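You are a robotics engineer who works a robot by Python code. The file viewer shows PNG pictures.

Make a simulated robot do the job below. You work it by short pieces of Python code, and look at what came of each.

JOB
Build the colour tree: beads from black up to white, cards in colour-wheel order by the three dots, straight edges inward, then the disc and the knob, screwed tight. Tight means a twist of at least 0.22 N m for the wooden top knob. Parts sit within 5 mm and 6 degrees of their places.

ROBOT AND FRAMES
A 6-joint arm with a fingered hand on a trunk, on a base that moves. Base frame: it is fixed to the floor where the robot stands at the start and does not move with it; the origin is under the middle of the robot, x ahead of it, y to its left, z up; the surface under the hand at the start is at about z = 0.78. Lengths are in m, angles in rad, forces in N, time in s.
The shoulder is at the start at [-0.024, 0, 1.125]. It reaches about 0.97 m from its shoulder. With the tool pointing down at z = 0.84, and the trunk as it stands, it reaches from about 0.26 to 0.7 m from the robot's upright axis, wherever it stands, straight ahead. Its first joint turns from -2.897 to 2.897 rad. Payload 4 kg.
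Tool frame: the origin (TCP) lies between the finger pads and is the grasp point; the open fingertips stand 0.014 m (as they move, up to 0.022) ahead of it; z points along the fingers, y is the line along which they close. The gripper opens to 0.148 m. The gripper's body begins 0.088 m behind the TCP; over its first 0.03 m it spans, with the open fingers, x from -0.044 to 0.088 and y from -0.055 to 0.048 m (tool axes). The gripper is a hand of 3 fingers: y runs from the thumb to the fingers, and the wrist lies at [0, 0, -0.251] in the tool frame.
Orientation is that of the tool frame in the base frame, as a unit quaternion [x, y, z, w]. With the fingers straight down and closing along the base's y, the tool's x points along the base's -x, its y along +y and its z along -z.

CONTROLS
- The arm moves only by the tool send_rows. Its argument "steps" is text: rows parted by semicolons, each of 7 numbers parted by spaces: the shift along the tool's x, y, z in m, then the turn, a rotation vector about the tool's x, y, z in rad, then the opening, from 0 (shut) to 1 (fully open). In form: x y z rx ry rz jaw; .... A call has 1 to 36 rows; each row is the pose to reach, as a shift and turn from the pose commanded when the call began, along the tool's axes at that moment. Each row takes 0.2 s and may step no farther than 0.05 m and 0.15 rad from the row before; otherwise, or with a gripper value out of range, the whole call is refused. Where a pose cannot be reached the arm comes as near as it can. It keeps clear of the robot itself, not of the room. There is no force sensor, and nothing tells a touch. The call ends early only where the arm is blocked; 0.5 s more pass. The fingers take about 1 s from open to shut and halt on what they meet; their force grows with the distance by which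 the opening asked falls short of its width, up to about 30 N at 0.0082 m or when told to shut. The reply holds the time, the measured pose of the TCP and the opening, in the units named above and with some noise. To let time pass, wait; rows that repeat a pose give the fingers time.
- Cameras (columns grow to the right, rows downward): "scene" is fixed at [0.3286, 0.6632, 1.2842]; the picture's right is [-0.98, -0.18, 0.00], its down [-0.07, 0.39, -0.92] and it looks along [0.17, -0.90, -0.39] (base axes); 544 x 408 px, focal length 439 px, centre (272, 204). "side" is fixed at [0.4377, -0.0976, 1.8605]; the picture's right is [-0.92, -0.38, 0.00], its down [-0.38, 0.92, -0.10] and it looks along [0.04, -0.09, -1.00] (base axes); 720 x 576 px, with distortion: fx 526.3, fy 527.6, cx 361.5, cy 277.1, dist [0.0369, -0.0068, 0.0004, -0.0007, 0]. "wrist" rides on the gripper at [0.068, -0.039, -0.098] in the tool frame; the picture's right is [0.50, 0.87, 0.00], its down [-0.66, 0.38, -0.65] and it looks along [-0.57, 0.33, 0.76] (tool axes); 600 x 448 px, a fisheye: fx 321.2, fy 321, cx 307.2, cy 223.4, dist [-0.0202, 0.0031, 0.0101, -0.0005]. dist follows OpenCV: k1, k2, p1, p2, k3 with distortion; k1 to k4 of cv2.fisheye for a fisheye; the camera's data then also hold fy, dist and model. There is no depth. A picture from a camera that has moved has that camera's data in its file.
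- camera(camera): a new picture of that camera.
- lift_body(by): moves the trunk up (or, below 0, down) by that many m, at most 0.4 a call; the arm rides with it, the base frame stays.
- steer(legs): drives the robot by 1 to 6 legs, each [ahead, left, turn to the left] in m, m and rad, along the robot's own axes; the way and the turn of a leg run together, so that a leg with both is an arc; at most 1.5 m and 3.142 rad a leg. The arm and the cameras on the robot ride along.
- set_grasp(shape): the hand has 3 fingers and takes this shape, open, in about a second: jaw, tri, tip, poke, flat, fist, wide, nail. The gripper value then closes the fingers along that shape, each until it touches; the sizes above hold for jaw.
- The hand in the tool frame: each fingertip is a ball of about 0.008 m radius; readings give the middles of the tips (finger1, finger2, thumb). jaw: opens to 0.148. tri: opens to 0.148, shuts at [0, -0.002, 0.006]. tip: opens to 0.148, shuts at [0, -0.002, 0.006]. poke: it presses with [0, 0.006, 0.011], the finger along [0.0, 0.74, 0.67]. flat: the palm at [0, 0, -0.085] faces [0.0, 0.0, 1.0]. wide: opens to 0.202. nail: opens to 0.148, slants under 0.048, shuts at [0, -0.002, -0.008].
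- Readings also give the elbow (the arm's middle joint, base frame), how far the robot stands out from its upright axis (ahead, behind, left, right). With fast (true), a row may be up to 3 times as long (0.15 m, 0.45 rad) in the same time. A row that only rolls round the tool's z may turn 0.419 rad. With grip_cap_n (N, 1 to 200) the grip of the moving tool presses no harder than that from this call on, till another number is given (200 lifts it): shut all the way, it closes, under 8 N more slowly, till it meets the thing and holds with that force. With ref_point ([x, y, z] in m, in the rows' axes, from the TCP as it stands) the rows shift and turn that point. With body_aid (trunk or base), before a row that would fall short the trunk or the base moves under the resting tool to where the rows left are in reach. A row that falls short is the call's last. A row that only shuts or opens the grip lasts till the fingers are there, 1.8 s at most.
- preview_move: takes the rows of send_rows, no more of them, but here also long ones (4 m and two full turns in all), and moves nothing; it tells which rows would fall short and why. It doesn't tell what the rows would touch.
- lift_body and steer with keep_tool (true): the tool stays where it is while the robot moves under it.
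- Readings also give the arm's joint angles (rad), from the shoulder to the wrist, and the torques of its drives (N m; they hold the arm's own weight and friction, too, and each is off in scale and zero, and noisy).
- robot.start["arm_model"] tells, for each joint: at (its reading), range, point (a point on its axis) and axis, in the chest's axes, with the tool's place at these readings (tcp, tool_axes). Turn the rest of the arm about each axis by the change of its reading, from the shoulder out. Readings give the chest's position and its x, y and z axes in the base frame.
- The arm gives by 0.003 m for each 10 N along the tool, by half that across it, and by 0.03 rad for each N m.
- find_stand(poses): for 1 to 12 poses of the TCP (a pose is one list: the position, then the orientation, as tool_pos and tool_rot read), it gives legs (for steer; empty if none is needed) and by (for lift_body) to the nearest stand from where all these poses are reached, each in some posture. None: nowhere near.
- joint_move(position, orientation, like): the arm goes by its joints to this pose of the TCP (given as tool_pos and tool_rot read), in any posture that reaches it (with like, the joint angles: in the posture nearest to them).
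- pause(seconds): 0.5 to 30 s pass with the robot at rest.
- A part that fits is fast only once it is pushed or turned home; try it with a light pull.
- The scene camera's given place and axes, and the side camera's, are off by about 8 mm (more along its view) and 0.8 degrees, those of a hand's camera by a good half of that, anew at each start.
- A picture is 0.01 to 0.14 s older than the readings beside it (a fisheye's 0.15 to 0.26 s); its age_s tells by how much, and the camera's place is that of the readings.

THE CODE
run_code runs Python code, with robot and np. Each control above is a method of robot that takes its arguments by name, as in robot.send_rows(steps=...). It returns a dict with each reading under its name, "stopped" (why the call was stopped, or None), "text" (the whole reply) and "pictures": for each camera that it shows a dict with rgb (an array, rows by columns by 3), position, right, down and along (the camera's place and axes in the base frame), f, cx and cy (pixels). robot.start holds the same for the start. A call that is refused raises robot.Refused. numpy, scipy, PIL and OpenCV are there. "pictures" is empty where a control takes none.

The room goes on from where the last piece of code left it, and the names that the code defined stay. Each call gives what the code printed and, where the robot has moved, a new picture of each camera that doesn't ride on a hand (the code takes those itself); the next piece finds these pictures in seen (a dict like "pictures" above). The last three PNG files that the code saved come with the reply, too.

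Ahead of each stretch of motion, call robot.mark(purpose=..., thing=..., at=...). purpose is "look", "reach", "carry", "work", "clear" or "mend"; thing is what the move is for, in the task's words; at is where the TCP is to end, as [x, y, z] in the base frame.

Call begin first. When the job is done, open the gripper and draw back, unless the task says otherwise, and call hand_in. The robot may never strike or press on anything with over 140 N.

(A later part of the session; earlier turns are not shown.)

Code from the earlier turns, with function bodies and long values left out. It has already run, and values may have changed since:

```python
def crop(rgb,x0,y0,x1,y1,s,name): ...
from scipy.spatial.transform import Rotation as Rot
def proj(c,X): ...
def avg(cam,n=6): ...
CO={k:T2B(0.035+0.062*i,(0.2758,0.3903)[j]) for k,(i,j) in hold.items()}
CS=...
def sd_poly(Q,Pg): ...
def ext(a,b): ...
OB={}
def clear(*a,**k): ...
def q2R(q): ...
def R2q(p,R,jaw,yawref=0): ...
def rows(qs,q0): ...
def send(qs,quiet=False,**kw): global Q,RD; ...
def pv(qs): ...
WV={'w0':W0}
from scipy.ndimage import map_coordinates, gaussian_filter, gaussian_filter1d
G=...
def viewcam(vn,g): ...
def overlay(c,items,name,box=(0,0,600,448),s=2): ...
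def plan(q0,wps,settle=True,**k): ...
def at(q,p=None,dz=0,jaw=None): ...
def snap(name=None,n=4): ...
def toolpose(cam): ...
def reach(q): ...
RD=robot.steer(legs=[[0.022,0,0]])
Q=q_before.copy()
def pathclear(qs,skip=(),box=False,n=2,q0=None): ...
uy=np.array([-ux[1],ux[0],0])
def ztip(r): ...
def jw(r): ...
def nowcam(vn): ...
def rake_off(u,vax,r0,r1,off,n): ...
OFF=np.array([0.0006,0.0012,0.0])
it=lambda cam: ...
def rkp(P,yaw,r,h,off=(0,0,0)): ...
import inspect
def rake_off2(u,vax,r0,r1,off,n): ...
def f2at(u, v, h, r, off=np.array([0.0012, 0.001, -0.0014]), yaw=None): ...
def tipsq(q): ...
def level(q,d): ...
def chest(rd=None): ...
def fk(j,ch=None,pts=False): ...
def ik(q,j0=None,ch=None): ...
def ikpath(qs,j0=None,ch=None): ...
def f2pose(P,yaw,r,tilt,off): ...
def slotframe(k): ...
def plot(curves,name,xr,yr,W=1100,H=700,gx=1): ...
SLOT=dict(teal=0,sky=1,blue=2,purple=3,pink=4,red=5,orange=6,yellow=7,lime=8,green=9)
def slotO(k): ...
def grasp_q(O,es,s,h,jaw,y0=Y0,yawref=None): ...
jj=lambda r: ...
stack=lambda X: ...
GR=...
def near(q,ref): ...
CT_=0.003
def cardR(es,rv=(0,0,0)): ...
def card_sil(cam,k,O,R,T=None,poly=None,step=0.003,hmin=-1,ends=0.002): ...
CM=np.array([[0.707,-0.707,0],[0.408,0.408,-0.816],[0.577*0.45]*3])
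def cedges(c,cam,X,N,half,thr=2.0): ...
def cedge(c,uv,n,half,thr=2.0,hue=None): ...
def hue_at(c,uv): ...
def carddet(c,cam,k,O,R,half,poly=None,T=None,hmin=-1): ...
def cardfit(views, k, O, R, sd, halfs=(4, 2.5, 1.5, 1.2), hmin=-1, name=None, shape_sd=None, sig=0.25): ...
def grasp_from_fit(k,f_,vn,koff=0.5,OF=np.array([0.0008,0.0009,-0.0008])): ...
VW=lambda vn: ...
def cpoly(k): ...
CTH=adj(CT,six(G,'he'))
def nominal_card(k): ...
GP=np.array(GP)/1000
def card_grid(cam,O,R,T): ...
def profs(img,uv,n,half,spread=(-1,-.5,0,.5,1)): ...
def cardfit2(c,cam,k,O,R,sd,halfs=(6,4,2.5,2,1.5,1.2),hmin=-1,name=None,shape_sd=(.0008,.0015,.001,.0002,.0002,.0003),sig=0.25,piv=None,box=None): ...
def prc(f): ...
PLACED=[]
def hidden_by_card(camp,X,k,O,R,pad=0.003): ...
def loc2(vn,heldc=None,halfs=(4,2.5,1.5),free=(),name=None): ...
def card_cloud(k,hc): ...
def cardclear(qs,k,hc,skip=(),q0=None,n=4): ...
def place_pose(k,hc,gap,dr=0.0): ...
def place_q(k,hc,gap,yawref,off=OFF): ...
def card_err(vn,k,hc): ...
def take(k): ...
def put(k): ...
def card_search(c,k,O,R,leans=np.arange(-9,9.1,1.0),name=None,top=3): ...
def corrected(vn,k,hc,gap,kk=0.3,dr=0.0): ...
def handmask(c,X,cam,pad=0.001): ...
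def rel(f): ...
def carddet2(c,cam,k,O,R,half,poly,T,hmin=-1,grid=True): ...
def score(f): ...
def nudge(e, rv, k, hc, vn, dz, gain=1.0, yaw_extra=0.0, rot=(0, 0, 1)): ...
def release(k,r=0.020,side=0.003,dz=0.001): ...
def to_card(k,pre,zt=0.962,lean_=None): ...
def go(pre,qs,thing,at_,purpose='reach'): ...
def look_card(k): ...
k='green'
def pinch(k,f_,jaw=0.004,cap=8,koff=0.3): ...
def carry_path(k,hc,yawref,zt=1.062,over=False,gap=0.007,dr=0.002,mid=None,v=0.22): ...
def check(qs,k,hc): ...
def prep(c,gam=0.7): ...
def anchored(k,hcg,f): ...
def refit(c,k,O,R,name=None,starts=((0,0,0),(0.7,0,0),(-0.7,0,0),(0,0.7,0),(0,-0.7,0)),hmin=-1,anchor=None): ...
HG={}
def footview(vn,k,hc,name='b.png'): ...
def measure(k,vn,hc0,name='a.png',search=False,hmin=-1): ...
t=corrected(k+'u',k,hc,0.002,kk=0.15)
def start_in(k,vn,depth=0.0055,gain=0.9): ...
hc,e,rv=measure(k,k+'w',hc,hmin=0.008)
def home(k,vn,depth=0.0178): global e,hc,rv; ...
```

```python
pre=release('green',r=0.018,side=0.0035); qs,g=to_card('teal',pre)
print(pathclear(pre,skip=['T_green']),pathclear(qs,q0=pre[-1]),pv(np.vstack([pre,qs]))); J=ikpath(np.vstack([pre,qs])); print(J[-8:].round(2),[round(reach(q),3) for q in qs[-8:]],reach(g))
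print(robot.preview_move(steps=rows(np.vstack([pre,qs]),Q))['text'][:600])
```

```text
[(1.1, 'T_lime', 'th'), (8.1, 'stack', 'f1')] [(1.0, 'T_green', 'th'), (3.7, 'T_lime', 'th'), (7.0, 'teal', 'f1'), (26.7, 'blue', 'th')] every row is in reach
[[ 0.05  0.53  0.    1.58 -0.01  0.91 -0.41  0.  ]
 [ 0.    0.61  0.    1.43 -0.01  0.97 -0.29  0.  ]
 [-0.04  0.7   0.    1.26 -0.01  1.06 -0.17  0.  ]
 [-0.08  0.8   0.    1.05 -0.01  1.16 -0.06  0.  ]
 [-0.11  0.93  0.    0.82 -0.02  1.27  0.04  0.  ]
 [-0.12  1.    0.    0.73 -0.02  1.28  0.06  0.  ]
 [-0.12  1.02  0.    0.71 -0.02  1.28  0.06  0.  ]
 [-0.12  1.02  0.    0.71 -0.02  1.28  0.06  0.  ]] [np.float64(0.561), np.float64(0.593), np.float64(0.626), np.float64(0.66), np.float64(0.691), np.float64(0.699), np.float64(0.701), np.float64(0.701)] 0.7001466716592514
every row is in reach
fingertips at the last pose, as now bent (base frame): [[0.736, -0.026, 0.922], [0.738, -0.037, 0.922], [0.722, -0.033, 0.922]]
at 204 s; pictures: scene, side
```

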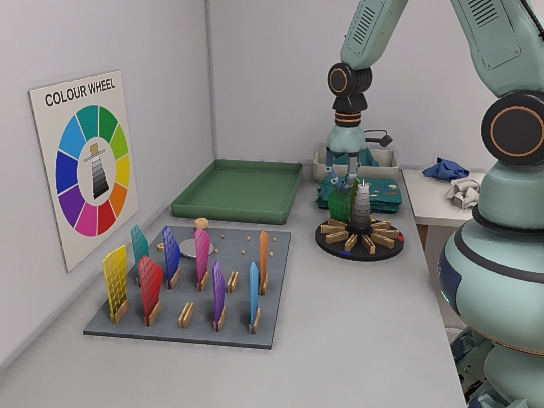

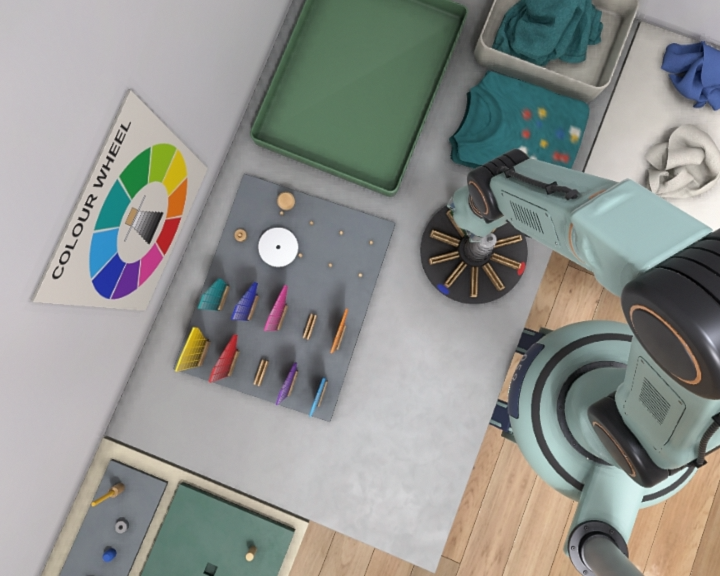

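```python
go(pre,qs,'teal card',g[:3]); k='teal'; f_=look_card(k)
Sn=avg('scene'); crop(Sn['rgb'],300,160,420,270,8,'b.png')
```

```text
t=208.2 pos=[ 0.732  -0.0327  0.9285] yaw=-86.4 tilt=[0. 0.] err_mm=[ 0.   0.4 -0.8] w=0.0373 stop=None
   tips [[0.0228, 0.014, 0.0062], [-0.0227, 0.0144, 0.0067], [-0.0004, -0.0273, 0.0055]] j [-0.126, 1.023, 0.0, 0.709, -0.016, 1.279, 0.065] tq [0.58, -26.25, -0.75, -7.79, 0.24, 0.01, 0.02]
shift mm [ 0.72 -0.47 -1.72] rot deg [ 0.33 -0.38 -0.23] shape [ 2.1  0.3  2.6  0.  -0.  -0.2] bottom [728.62 -44.27 787.78] +- [0.34 0.18 0.82] res 0.23 (62, 93, 0)
at 208 s; pictures: scene, side, a.png, b.png
```

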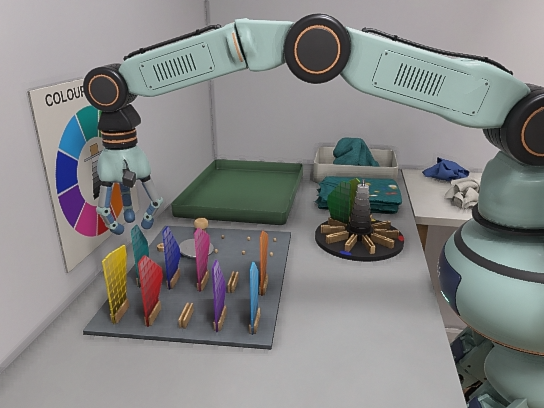

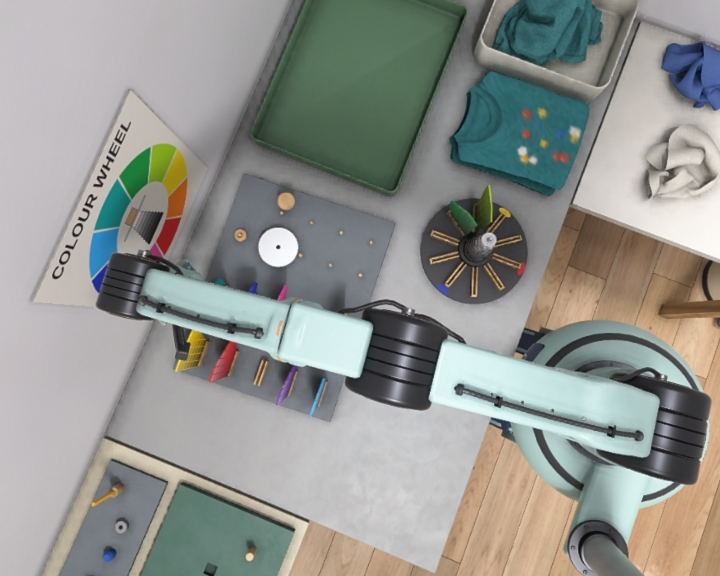

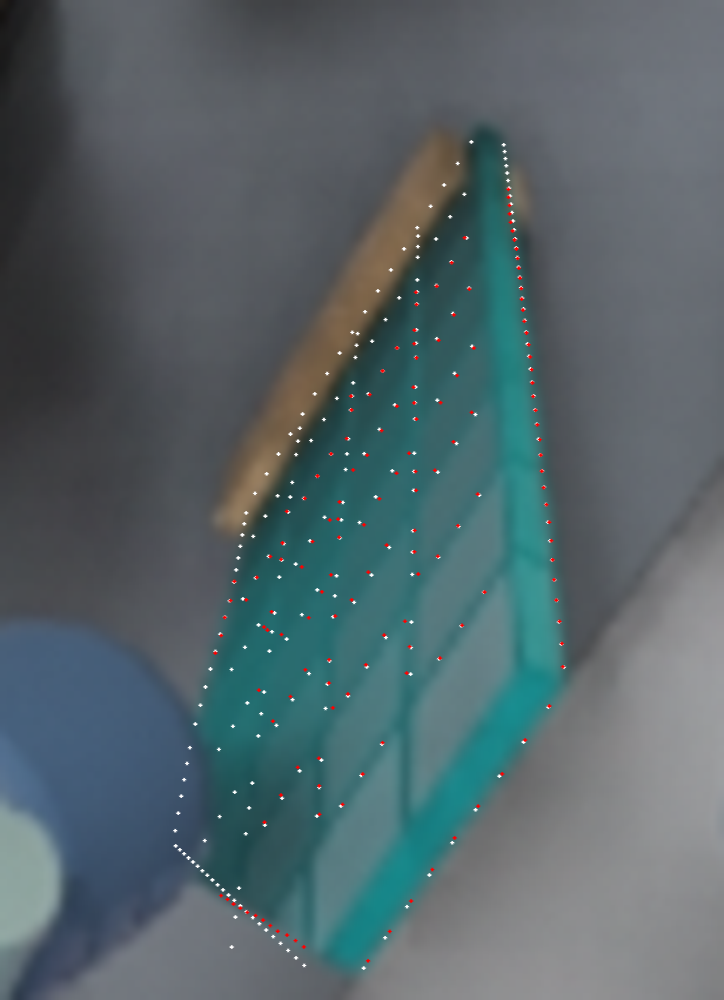

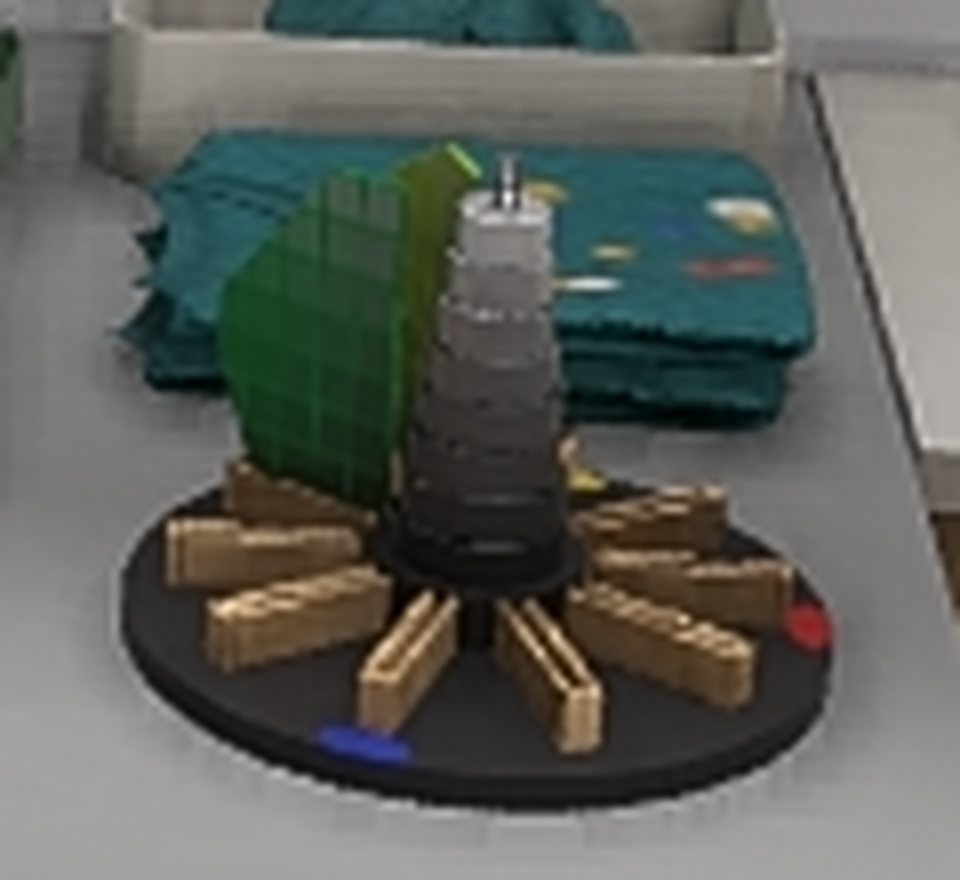

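```python
_carddet=carddet
def carddet(c,cam,k,O,R,half,poly=None,T=None,hmin=-1):
    e,n,ok=_carddet(c,cam,k,O,R,half,poly,T,hmin); X,N,Tg,I=card_sil(cam,k,O,R,T,poly); D=X-cam['position']; D/=np.linalg.norm(D,axis=1)[:,None]
    return e,n,ok&~((I==4)&(np.abs((D*N).sum(1))<0.3))
CS['teal']=(61,48,68)
def look_card(k):
    vn=k+'h'; c=prep(snap(vn,n=8)); cam=nowcam(vn); fs=[]
    for dx in (0,0.002,-0.002):
        fs.append(cardfit2(c,cam,k,CO[k]+uy*dx,cardR(-uy),[.002,.002,.0012,.008,.003,.012],halfs=(6,4,3.1,2,1.5,1.2),hmin=0.02,shape_sd=(.0015,.003,.002,.0002,.0002,.0003),piv=(0.028,0,0)))
    f=max(fs,key=score); f=cardfit2(c,cam,k,f['O'],f['R'],[.002,.002,.0012,.008,.003,.012],halfs=(2,1.5,1.2),hmin=0.02,name='a.png',shape_sd=(.0015,.003,.002,.0002,.0002,.0003),piv=(0.028,0,0))
    f['x'][:3]=cardR(-uy).T@(f['O']-CO[k]); prc(f); return f
f_=look_card(k)
def pinch(k,f_,jaw=0.004,cap=8,koff=0.3):
    g=grasp_from_fit(k,f_,k+'h',koff=koff); print('move',((g-Q)[:4]*1000).round(1)); g[6]=jj(0.022); assert np.abs((g-Q)[:2]).max()<0.007
    send(plan(Q,[g],v=0.05,settle=False),quiet=True); send([at(Q,jaw=jaw)],grip_cap_n=cap)
    c=prep(snap(k+'g',n=8)); p,Rt=toolpose(nowcam(k+'g')); O=Rt.T@(f_['O']-p); R=Rt.T@f_['R']
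    hc=refit(c,k,O,R,name='b.png',hmin=0.02,starts=((0,0,0),)); prc(hc); print('kinematic foot z',round((RD['tool_pos'][2]-0.7895)*1000,1)); HG[k]=hc; take(k); return hc
hc=pinch(k,f_)
```

```text
shift mm [ 0.91 -0.3  -2.16] rot deg [ 0.06 -0.17 -0.1 ] shape [-0.9  0.6  0.   0.  -0.  -0. ] bottom [728.71 -44.46 787.58] +- [0.36 0.19 0.88] res 0.19 (51, 91, 0)
move [ -2.4  -0.  -17.8   0.6]
t=210.6 pos=[ 0.7301 -0.0341  0.9108] yaw=-86.4 tilt=[ 0.1 -0.1] err_mm=[ 0.5 -0.9 -0.7] w=0.0031 stop=None
   tips [[0.0051, 0.0034, 0.0058], [-0.0063, 0.0042, 0.0064], [-0.0002, -0.0112, 0.0064]] j [-0.124, 1.03, 0.0, 0.747, -0.016, 1.23, 0.065] tq [-0.2, -25.12, -0.57, -7.66, 0.28, 0.05, 0.07]
shift mm [ 1.55 -0.72  1.78] rot deg [ 0.48 -0.64 -0.12] shape [-0.   0.   0.   0.3 -0.  -0. ] bottom [-13.87  -2.27 121.09] +- [0.34 0.18 0.77] res 0.2 (47, 62, 0)
kinematic foot z 121.3
at 211 s; pictures: scene, side, a.png, b.png
```

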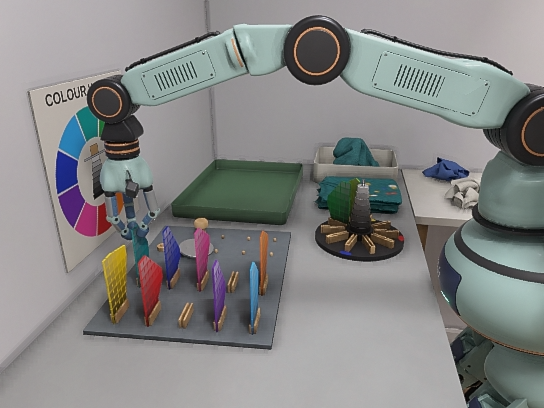

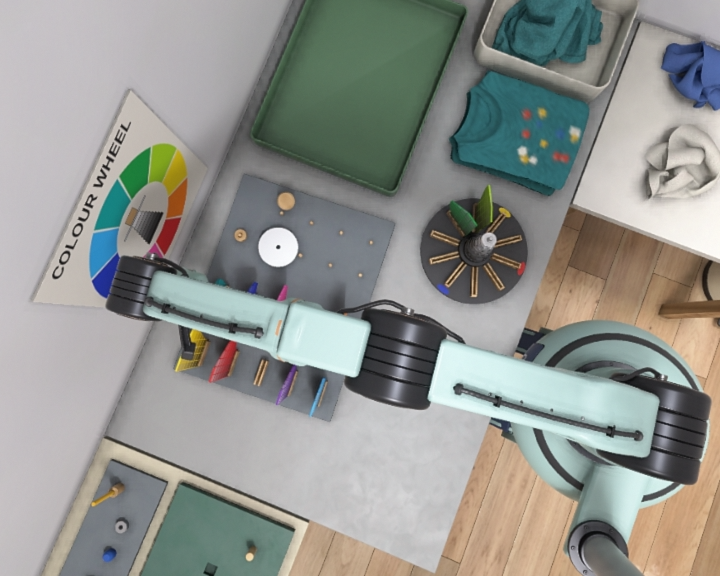

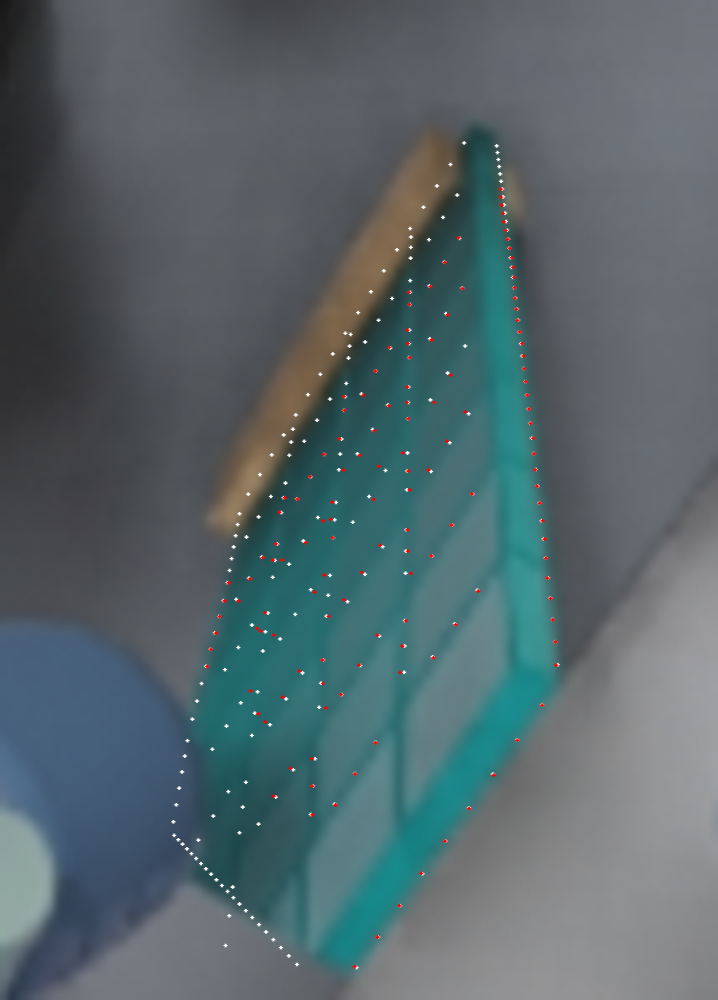

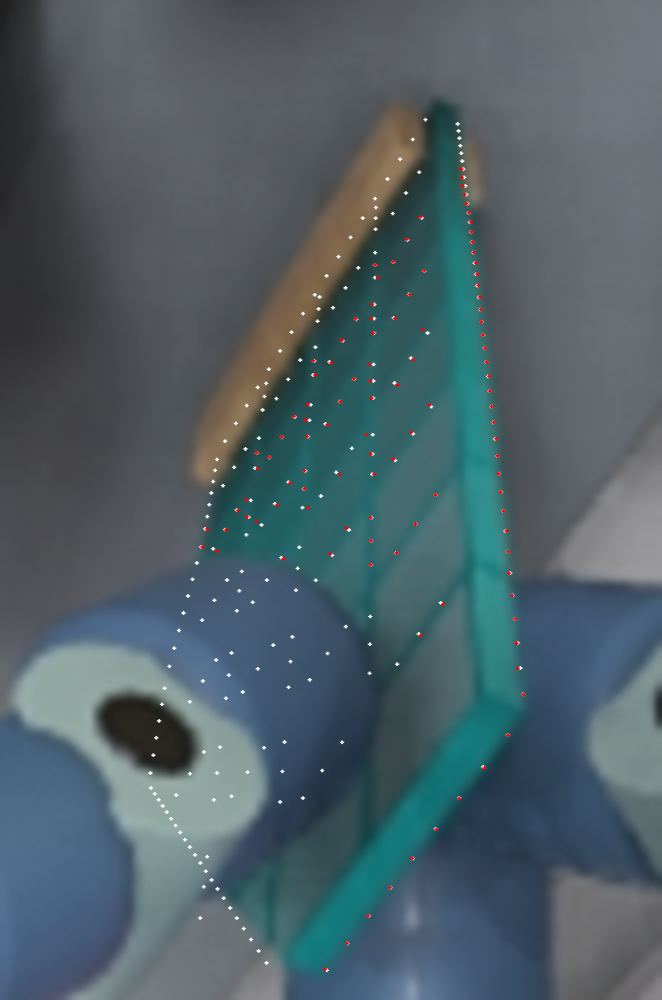

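```python
CS['teal']=(61,52,74)
def carry_low(k,hc,yawref,gap=0.007,dr=0.002,out=0.115,zl=0.055):
    p,R=place_pose(k,hc,gap,dr); t=R2q(p-OFF,R,Q[6],yawref); er=slotO(k)[1]
    w0=at(Q,dz=0.022); w1=at(Q,Q[:3]+[0,0,zl-0.012]); w2=at(Q,Q[:3]-uy*out+[-0.012,0,zl+0.005]); w3=at(t,t[:3]+er*0.045+[0,0,0.035]); w4=at(t,dz=0.014)
    return plan(Q,[w0,w1,w2,w3,w4,t],vs=[0.07,0.12,0.2,0.22,0.13,0.06],blend=[0.004,0.015,0.03,0.03,0.01]),t
qs,t=carry_low(k,hc,0.0); a,b=check(qs,k,hc)
assert a[0][0]>9 and b[0][0]>8
robot.mark(purpose='carry',thing=k+' card',at=(t[:3]-[0,0,0.024]).round(3).tolist())
send(qs)
hc,e,rv=measure(k,k+'u',hc,search=True)
```

```text
20 card [(27.3, 'stack'), (27.6, 'T_green'), (28.2, 'slots'), (36.2, 'knob')] hand [(15.1, 'T_green', 'th'), (18.4, 'rod', 'f1'), (26.4, 'yellow', 'f1'), (26.9, 'blue', 'th')] every row is in reach j4max 2.27 j6min 0.54 j7 -2.28 0.06 reach 0.699 0.373
t=214.9 pos=[ 0.3429 -0.3175  0.9391] yaw=0.8 tilt=[-0.9  0.7] err_mm=[-0.3  2.2  0.5] w=0.004 stop=None
   tips [[0.0053, 0.0043, 0.0054], [-0.0056, 0.0039, 0.0046], [0.0004, -0.0114, 0.0049]] j [0.579, 0.22, 0.0, 2.278, 0.103, 0.538, -2.248] tq [1.31, -12.89, -0.85, -5.34, 0.05, 0.06, 0.1]
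shift mm [2.13 0.01 2.84] rot deg [0.17 0.7  0.22] shape [-0.   0.   0.   0.4 -0.   0. ] bottom [-11.69  -2.1  120.29] +- [0.28 0.15 0.46] res 0.31 (59, 71, 0)
loc tealu [79, 33] 0.27 [-0.23 -0.84 -0.16 -1.85  0.73 -0.72]
bottom-slot (radial,side,gap) mm [-1.23 -0.91  7.8 ] card rot deg (lean,in-plane,yaw) [-0.82  1.46  0.11] tool-cmd [-0.23  1.22 -0.04]
at 215 s; pictures: scene, side, a.png, b.png
```

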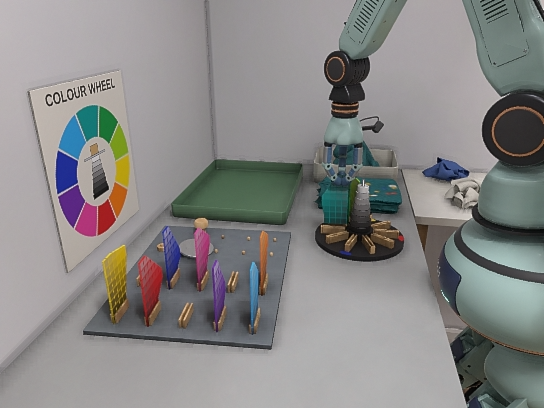

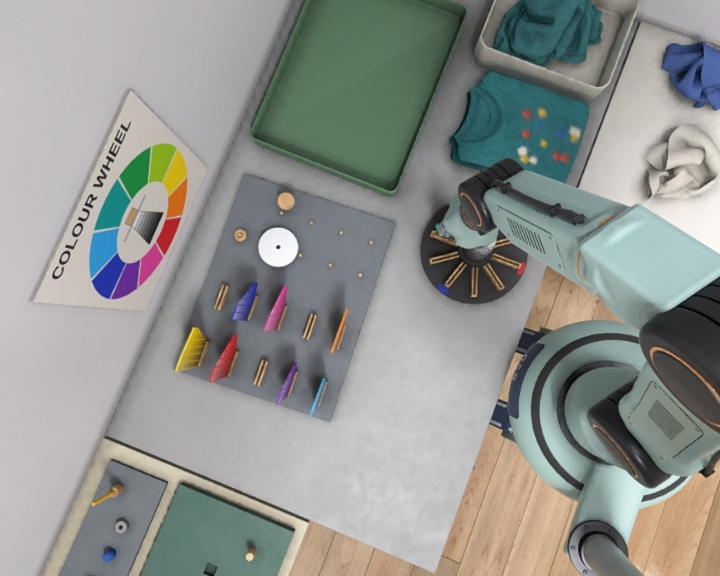

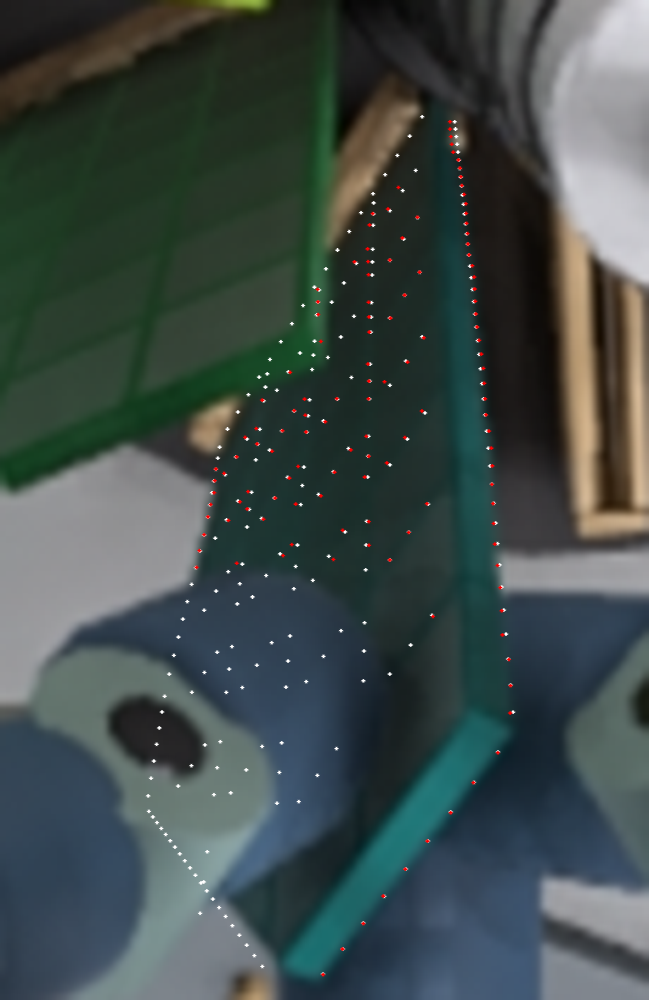

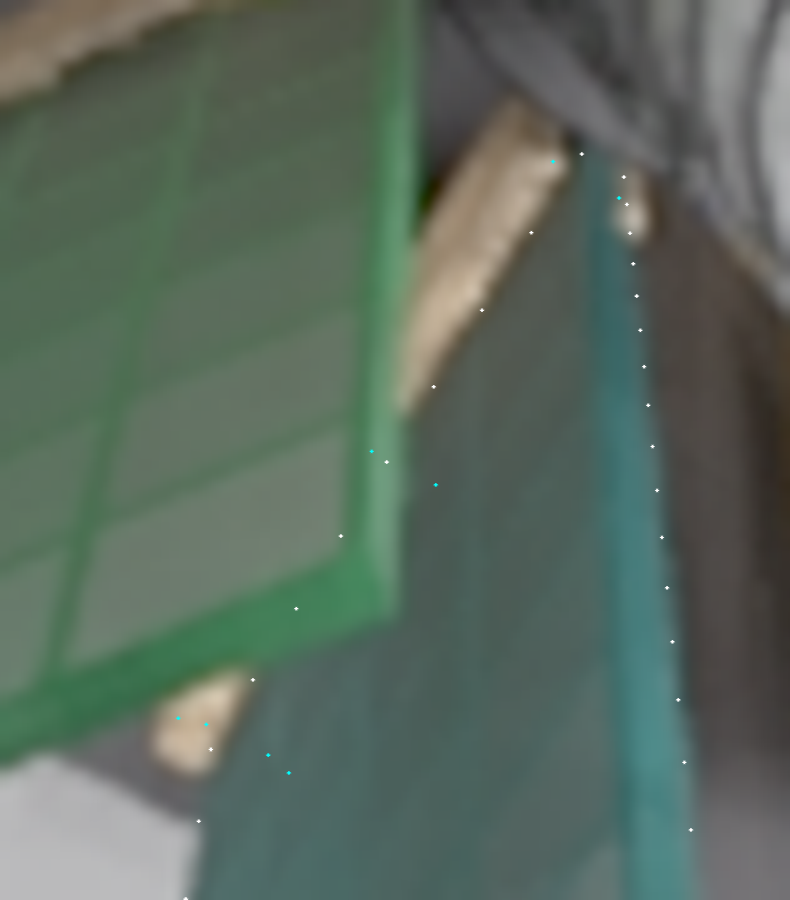

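```python
TP={k2:(slotO(k2)[0],cardR(slotO(k2)[1])) for k2 in PLACED}
def put(k):
    PLACED.append(k); TP[k]=(slotO(k)[0],cardR(slotO(k)[1])); OB['T_'+k]=lambda X,k=k:sd_cardR(X,k,*TP[k])
def sd_cardR(X,k,O,R):
    D=(X-O)@R; return ext(sd_poly(D[:,[0,2]],cpoly(k)),np.abs(D[:,1])-0.0015)
for k2 in PLACED: OB['T_'+k2]=lambda X,k2=k2:sd_cardR(X,k2,*TP[k2])
def hidden_by_card(camp,X,k,O,R,pad=0.003):
    D=X-camp; t=((O-camp)@R[:,1])/(D@R[:,1]); Y=camp+D*t[:,None]-O
    hit=(t>0)&(t<1.02)&(sd_poly(np.c_[Y@R[:,0],Y@R[:,2]],cpoly(k))<pad)
    tt=np.linspace(0.3,0.95,70); S=(camp+D[:,None]*tt[None,:,None]).reshape(-1,3)
    return hit|(sd_cardR(S,k,O,R).reshape(len(X),-1)<0.001).any(1)
def fit_placed(vn,k2,name=None):
    c=WV[vn]; cam=viewcam(vn,G); O,er=slotO(k2); fs=[]
    for a in (-2,-1,0,1,2):
        fs.append(cardfit2(c,cam,k2,O,cardR(er,np.radians([a,0,0])),[.0008,.0003,.001,.015,.002,.004],hmin=0.02,piv=(0.028,0,0),halfs=(5,3.1,2,1.5,1.2)))
    f=max(fs,key=score); TP[k2]=(f['O'],f['R']); rv=Rot.from_matrix(cardR(er).T@f['R']).as_rotvec()
    print(k2,'in slot: shift',(cardR(er).T@(f['O']-O)*1000).round(1),'rot',np.degrees(rv).round(2),round(f['res'],2),f['n']); return f
OCC=[]
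def card_inner(cam,k,O,R,T):
    sg=np.sign((cam['position']-O)@R[:,1]); p=[(0,h) for h in np.arange(0.004,0.125,0.004)]+[(s,0.128) for s in np.arange(0.004,0.025,0.004)]; p=np.array(p); n1=(p[:,1]<0.127)
    return O+p[:,:1]*R[:,0]+p[:,1:]*R[:,2]+R[:,1]*sg*T/2,np.where(n1[:,None],R[:,2],R[:,0]),p
def maxgrad(c,uv,n,half):
    if 'c2' not in c: c['c2']=c['rgbf']@(CM*np.array([1,1,1.8])[:,None]).T
    prs=[profs(c['c2'][...,ch],uv,n,half) for ch in range(3)]; ts=prs[0][0]; D=np.sqrt(sum((gaussian_filter1d(p[1],2.5,axis=1,order=1)*8)**2 for p in prs))
    s2=np.where((np.abs(ts)<=half)&(D>=np.roll(D,1,1))&(D>=np.roll(D,-1,1)),D,-1); i=s2.argmax(1); return uv+n*ts[i][:,None],s2[np.arange(len(i)),i]
def nrm2(cam,X,Tg):
    uv=proj(cam,X); tg=proj(cam,X+Tg*1e-4)-uv; tg/=np.linalg.norm(tg,axis=1)[:,None]; return uv,np.c_[-tg[:,1],tg[:,0]]
def polish(c,k,hc,occ=None,anchor=None,hmin=-1,name=None,sig=0.25):
    cam=CTH; O,R=hc['O'],hc['R']; piv=np.array([GR[k][0],0,GR[k][1]]); sdv=np.array([.0015,.001,.0006 if anchor else .0015,.02,.02,.03,.0008,.0015,.001,.00015,.0002,.0003]); x=np.zeros(12); x0=np.zeros(12)
    if anchor: x0[2]=(O+R@piv)[2]-((anchor['O']+anchor['R']@piv)[2]-0.0007)
    def mod(x):
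        R2=R@Rot.from_rotvec(x[3:6]).as_matrix(); O2=O+R@(x[:3]+piv)-R2@piv; P=cpoly(k).copy(); P[3:5,0]+=x[6]; P[3,1]+=x[7]; P[4,1]+=x[8]; P[1:3,0]+=x[10]; P[5,0]+=x[11]; return O2,R2,P,CT_+x[9]
    def P3(x):
        O2,R2,P,T=mod(x); return np.vstack([card_sil(cam,k,O2,R2,T,P)[0],card_grid(cam,O2,R2,T)[0],card_inner(cam,k,O2,R2,T)[0]])
    for h in (1.6,1.3,1.0):
        O2,R2,P,T=mod(x); e,n,ok=carddet2(c,cam,k,O2,R2,h,P,T,hmin); X,N,Tg,I=card_sil(cam,k,O2,R2,T,P); ns=len(I)
        e2,st=maxgrad(c,proj(cam,X),n[:ns],h); D=X-cam['position']; D/=np.linalg.norm(D,axis=1)[:,None]
        e[:ns]=e2; ok[:ns]=(st>3.5)&~handmask(c,X,cam)&((X-O2)@R2[:,2]>hmin)&~((I==4)&(np.abs((D*N).sum(1))<0.3))
        Xi,Ti,pi_=card_inner(cam,k,O2,R2,T); ui,ni=nrm2(cam,Xi,Ti); ei,si=maxgrad(c,ui,ni,h); oki=(si>3.5)&~handmask(c,Xi,cam)&(pi_[:,1]>hmin)
        e=np.vstack([e,ei]); n=np.vstack([n,ni]); ok=np.r_[ok,oki]; wt=np.ones(len(ok)); wt[:ns][I==0]=1.5; wt[ns:ns+len(GP)]=0.6; wt[ns+len(GP):]=0.5
        if occ is not None: ok&=~occ(P3(x))
        f=lambda x:((proj(cam,P3(x))-e)*n).sum(1)[ok]/sig
        for _ in range(3):
            r=f(x); w=wt[ok]/(1+r**2); J=np.stack([(f(x+np.eye(12)[i]*1e-6)-r)/1e-6 for i in range(12)],1)
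            H=J.T@(J*w[:,None])*0.5+np.diag(1/sdv**2); x=x+np.linalg.solve(H,-0.5*J.T@(w*r)-(x-x0)/sdv**2)
    O2,R2,P,T=mod(x); r=f(x); C=np.linalg.inv(H); bot=lambda x:(lambda m:m[0]+m[1]@[0.028,0,0])(mod(x)); Jb=R2.T@np.stack([(bot(x+np.eye(12)[i]*1e-6)-bot(x))/1e-6 for i in range(12)],1)
    if name:
        uv=proj(cam,P3(x)); b=(int(uv[:,0].min()-15),int(uv[:,1].min()-12),int(uv[:,0].max()+15),int(uv[:,1].max()+6))
        overlay({'rgb':(255*(c['rgbf']/255)**0.65).astype(np.uint8)},[(uv,(255,255,255)),(e[ok],(255,0,0) if k not in('red','pink','orange') else (0,0,255))],name,b,min(9,1000/(b[3]-b[1])))
    O0,R0=nominal_card(k); x[:3]=R0.T@(O2+R2@piv-O0-R0@piv); x[3:6]=Rot.from_matrix(R0.T@R2).as_rotvec()
    return dict(O=O2,R=R2,P=P,T=T,x=x,sdb=np.sqrt(np.diag(Jb@C@Jb.T)),res=float(np.median(np.abs(r))*sig),n=(int(ok[:ns].sum()),int(ok[ns:].sum()),int(ok[:ns][I==0].sum())))
def occluder(vn):
    cam=viewcam(vn,G); p,R=toolpose(cam)
    def occ(Xt):
        X=p+Xt@R.T; hid=np.zeros(len(X),bool)
        for k2 in PLACED:
            if (SLOT[k2]-SLOT[k])%10 in (1,8,9): hid|=hidden_by_card(cam['position'],X,k2,*TP[k2],pad=0.001)
        tt=np.linspace(0.3,0.98,40); S=(cam['position']+(X-cam['position'])[:,None]*tt[None,:,None]).reshape(-1,3); return hid|(stack(S).reshape(len(X),-1)<0.0008).any(1)
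    return occ
fit_placed('tealu','green'); fit_placed('greenz','lime')
hc2=polish(WV['tealu'],k,hc,occluder('tealu'),HG[k],name='a.png'); prc(hc2); card_err('tealu',k,hc2); footview('tealu',k,hc2)
f=polish(WV['tealg'],k,HG[k],hmin=0.02); prc(f)
```

```text
green in slot: shift [-0.1 -0.2  0.8] rot [-1.43 -0.23 -0.1 ] 0.2 (52, 109, 0)
lime in slot: shift [ 0.2 -0.  -0.2] rot [ 1.47 -0.09  0.04] 0.08 (72, 103, 0)
shift mm [1.81 0.08 2.84] rot deg [-0.16  0.99  0.39] shape [ 0.1 -0.1  0.   0.1  0.  -0. ] bottom [-10.79  -2.69 120.34] +- [0.27 0.13 0.53] res 0.35 (70, 95, 8)
bottom-slot (radial,side,gap) mm [-2.13 -1.49  7.78] card rot deg (lean,in-plane,yaw) [-1.15  1.74  0.29] tool-cmd [-0.23  1.22 -0.04]
shift mm [ 1.2  -0.97  2.44] rot deg [ 0.51 -0.66 -0.14] shape [ 0.  -0.   0.   0.2 -0.   0. ] bottom [-13.54  -2.46 120.42] +- [0.33 0.18 0.9 ] res 0.24 (48, 94, 0)
at 215 s; pictures: a.png, b.png
```

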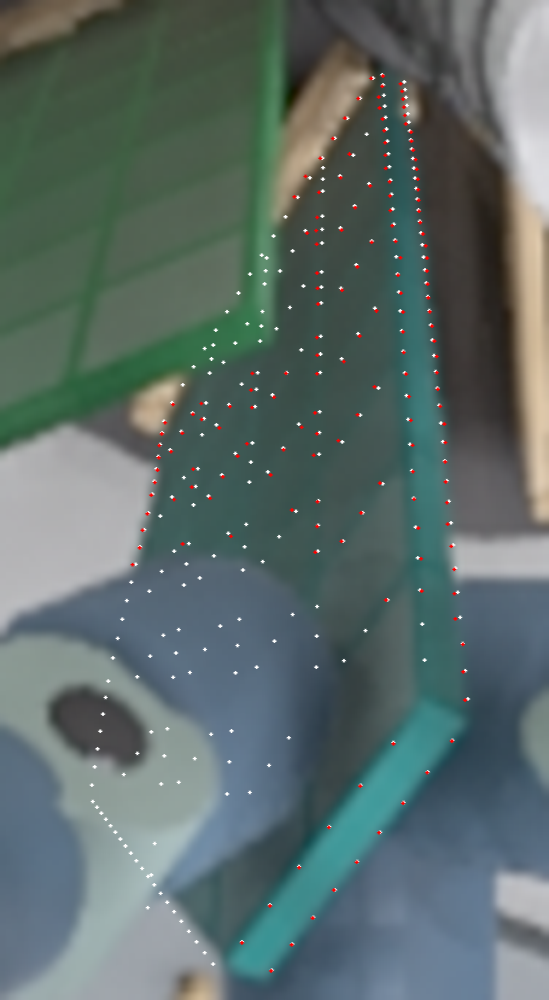

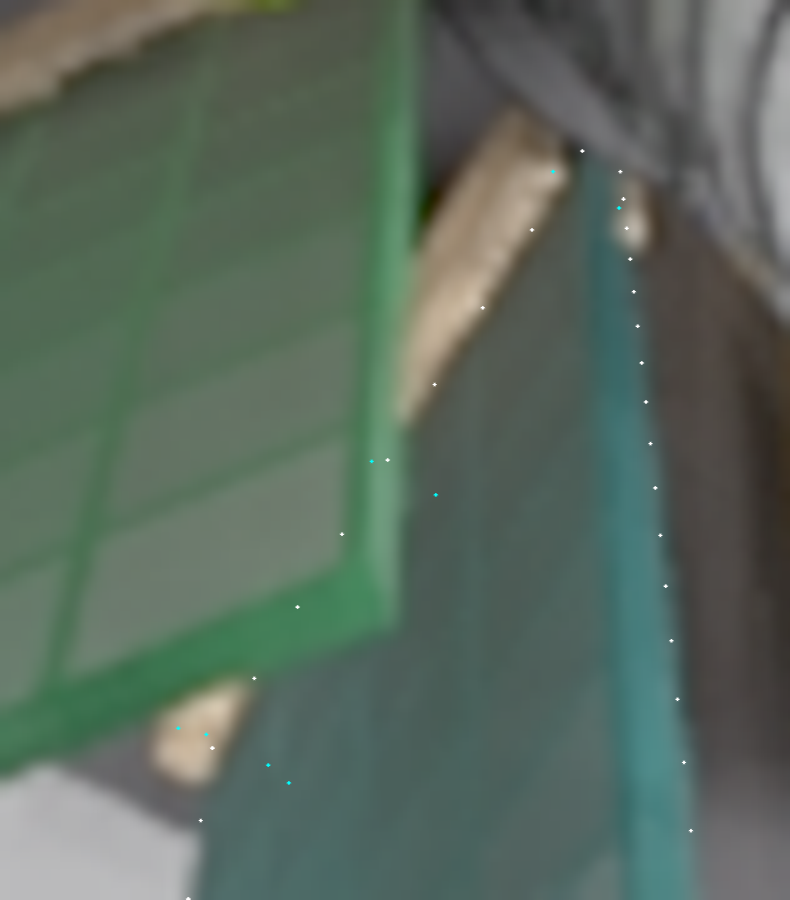

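```python
def measure(k,vn,hc0,name='a.png',search=False,hmin=-1,nb=True):
    for _ in range(5): robot.camera(camera='wrist')
    c=prep(snap(vn,n=10))
    hc=None if search else refit(c,k,hc0['O'],hc0['R'],anchor=HG[k],hmin=hmin)
    if hc is None or hc['res']>0.33:
        hc=card_search(c,k,hc0['O'],hc0['R']); hc=refit(c,k,hc['O'],hc['R'],anchor=HG[k],hmin=hmin)
    loc2(vn,(k,hc))
    if nb:
        for k2 in PLACED:
            if (SLOT[k2]-SLOT[k])%10==9: fit_placed(vn,k2)
    prc(hc); e1,r1=card_err(vn,k,hc); h2=polish(c,k,hc,occluder(vn),HG[k],hmin=hmin,name=name); prc(h2); card_err(vn,k,h2)
    hm=dict(h2); hm['O']=(hc['O']+h2['O'])/2; hm['R']=Rot.from_matrix([hc['R'],h2['R']]).mean().as_matrix(); footview(vn,k,hm); return (hm,*card_err(vn,k,hm))
hc,e,rv=measure(k,k+'u',hc)
```

```text
loc tealu [78, 33] 0.2 [-0.23 -0.84 -0.14 -1.86  0.67 -0.66]
green in slot: shift [-0.1 -0.3  0.8] rot [-1.44 -0.22 -0.06] 0.2 (51, 110, 0)
shift mm [2.17 0.03 2.83] rot deg [0.18 0.7  0.21] shape [ 0.  -0.   0.   0.4 -0.  -0. ] bottom [-11.73  -2.07 120.3 ] +- [0.28 0.15 0.46] res 0.28 (60, 70, 0)
bottom-slot (radial,side,gap) mm [-1.19 -0.87  7.82] card rot deg (lean,in-plane,yaw) [-0.81  1.45  0.11] tool-cmd [-0.23  1.22 -0.01]
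shift mm [1.83 0.09 2.81] rot deg [-0.22  1.08  0.41] shape [ 0.1 -0.1  0.   0.1  0.  -0. ] bottom [-10.61  -2.79 120.38] +- [0.26 0.12 0.53] res 0.34 (70, 94, 8)
bottom-slot (radial,side,gap) mm [-2.3  -1.59  7.76] card rot deg (lean,in-plane,yaw) [-1.2   1.83  0.3 ] tool-cmd [-0.23  1.22 -0.01]
bottom-slot (radial,side,gap) mm [-1.74 -1.23  7.79] card rot deg (lean,in-plane,yaw) [-1.    1.64  0.21] tool-cmd [-0.23  1.22 -0.01]
at 215 s; pictures: a.png, b.png
```

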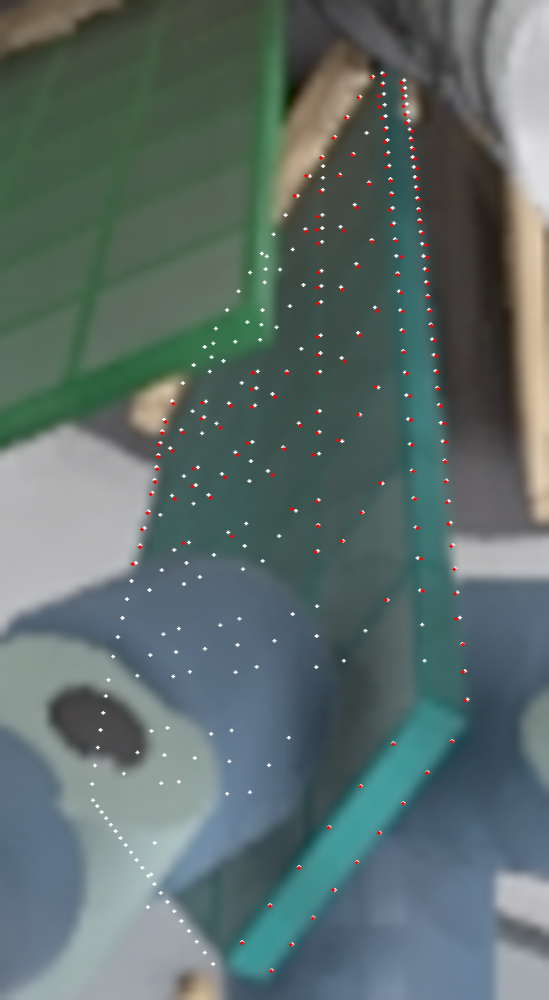

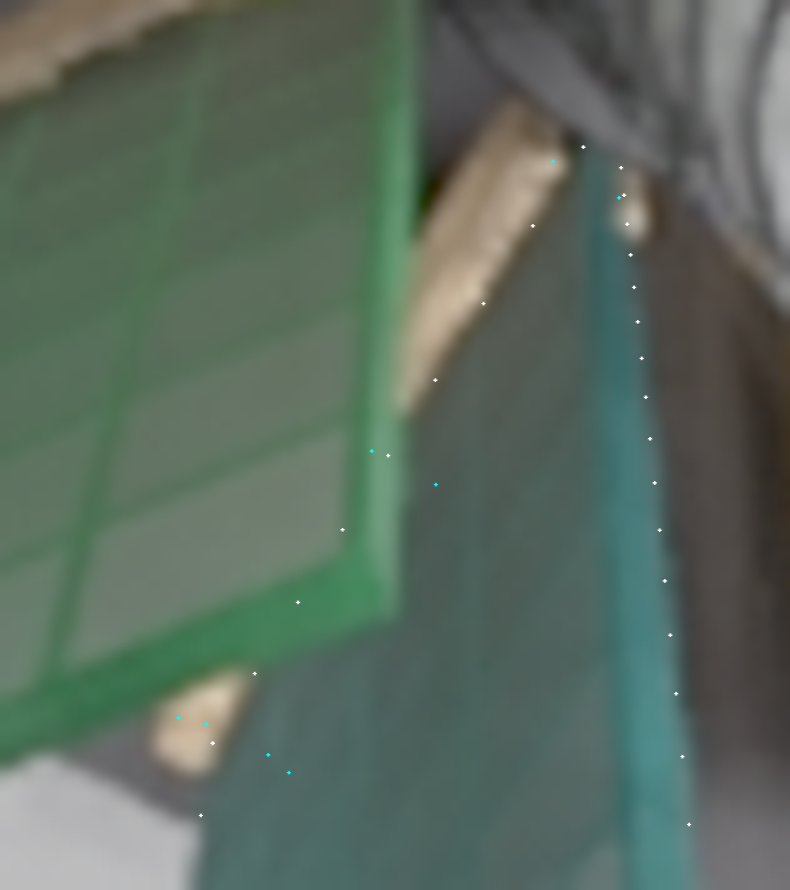

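```python
src=inspect.getsource(polish).replace("&~((I==4)&(np.abs((D*N).sum(1))<0.3))","&~((I==4)&(np.abs((D*N).sum(1))<0.3))&(I>0)"); exec(src)
h2=polish(WV['tealu'],k,hc,occluder('tealu'),HG[k]); prc(h2); card_err('tealu',k,h2)
h1=refit(WV['tealu'],k,hc['O'],hc['R'],anchor=HG[k]); prc(h1); card_err('tealu',k,h1)
hc=dict(h2); hc['O']=(h1['O']+h2['O'])/2; hc['R']=Rot.from_matrix([h1['R'],h2['R']]).mean().as_matrix(); card_err('tealu',k,hc)
t=corrected(k+'u',k,hc,0.0025,kk=0.15); print(((t-Q)[:3]*1000).round(1),np.degrees((t-Q)[3:6]).round(1),clear(at(t,dz=-0.0195)[:3]+OFF,q2R(t),0.0095))
send(plan(Q,[t],v=0.03,w=0.2))
hc,e,rv=measure(k,k+'v',hc,nb=False)
```

```text
shift mm [1.89 0.06 2.88] rot deg [-0.02  0.83  0.14] shape [ 0.1 -0.1  0.   0.1 -0.  -0. ] bottom [-11.18  -2.46 120.27] +- [0.29 0.14 0.54] res 0.31 (62, 96, 0)
bottom-slot (radial,side,gap) mm [-1.73 -1.26  7.86] card rot deg (lean,in-plane,yaw) [-1.01  1.58  0.04] tool-cmd [-0.23  1.22 -0.01]
shift mm [2.18 0.03 2.83] rot deg [0.19 0.69 0.2 ] shape [ 0.  -0.   0.   0.4 -0.  -0. ] bottom [-11.77  -2.04 120.3 ] +- [0.28 0.15 0.46] res 0.28 (59, 69, 0)
bottom-slot (radial,side,gap) mm [-1.14 -0.84  7.81] card rot deg (lean,in-plane,yaw) [-0.79  1.44  0.1 ] tool-cmd [-0.23  1.22 -0.01]
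bottom-slot (radial,side,gap) mm [-1.44 -1.05  7.84] card rot deg (lean,in-plane,yaw) [-0.9   1.51  0.07] tool-cmd [-0.23  1.22 -0.01]
[-1.8 -0.8 -5.6] [-0.1  0.9 -1.5] [(-1.2, 'T_green', 'th'), (5.5, 'stack', 'f1'), (12.6, 'rod', 'f1')]
t=215.7 pos=[ 0.3405 -0.3199  0.9334] yaw=0.7 tilt=[ 0.1 -0.8] err_mm=[-0.9  0.6  0.4] w=0.004 stop=None
   tips [[0.0053, 0.0043, 0.0054], [-0.0056, 0.0039, 0.0046], [0.0004, -0.0114, 0.0049]] j [0.606, 0.227, 0.0, 2.293, 0.176, 0.508, -2.34] tq [2.47, -13.02, -0.23, -4.77, 0.33, 0.0, 0.08]
loc tealv [64, 32] 0.19 [-0.09 -0.41  0.51 -0.33  0.3  -0.26]
shift mm [2.3  0.05 2.76] rot deg [0.07 1.05 0.18] shape [-0.1  0.   0.   0.4 -0.1 -0. ] bottom [-11.15  -2.28 120.43] +- [0.3  0.15 0.46] res 0.29 (57, 64, 0)
bottom-slot (radial,side,gap) mm [-0.82 -0.45  3.11] card rot deg (lean,in-plane,yaw) [0.19 0.3  0.04] tool-cmd [-0.57  0.36  0.76]
shift mm [2.07 0.07 2.82] rot deg [-0.08  1.23  0.1 ] shape [ 0.1 -0.1  0.   0.1  0.  -0. ] bottom [-10.56  -2.59 120.38] +- [0.32 0.17 0.55] res 0.23 (56, 79, 0)
bottom-slot (radial,side,gap) mm [-1.41 -0.75  3.15] card rot deg (lean,in-plane,yaw) [ 0.04  0.47 -0.05] tool-cmd [-0.57  0.36  0.76]
bottom-slot (radial,side,gap) mm [-1.11 -0.6   3.13] card rot deg (lean,in-plane,yaw) [ 0.12  0.38 -0.01] tool-cmd [-0.57  0.36  0.76]
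at 216 s; pictures: scene, side, a.png, b.png
```

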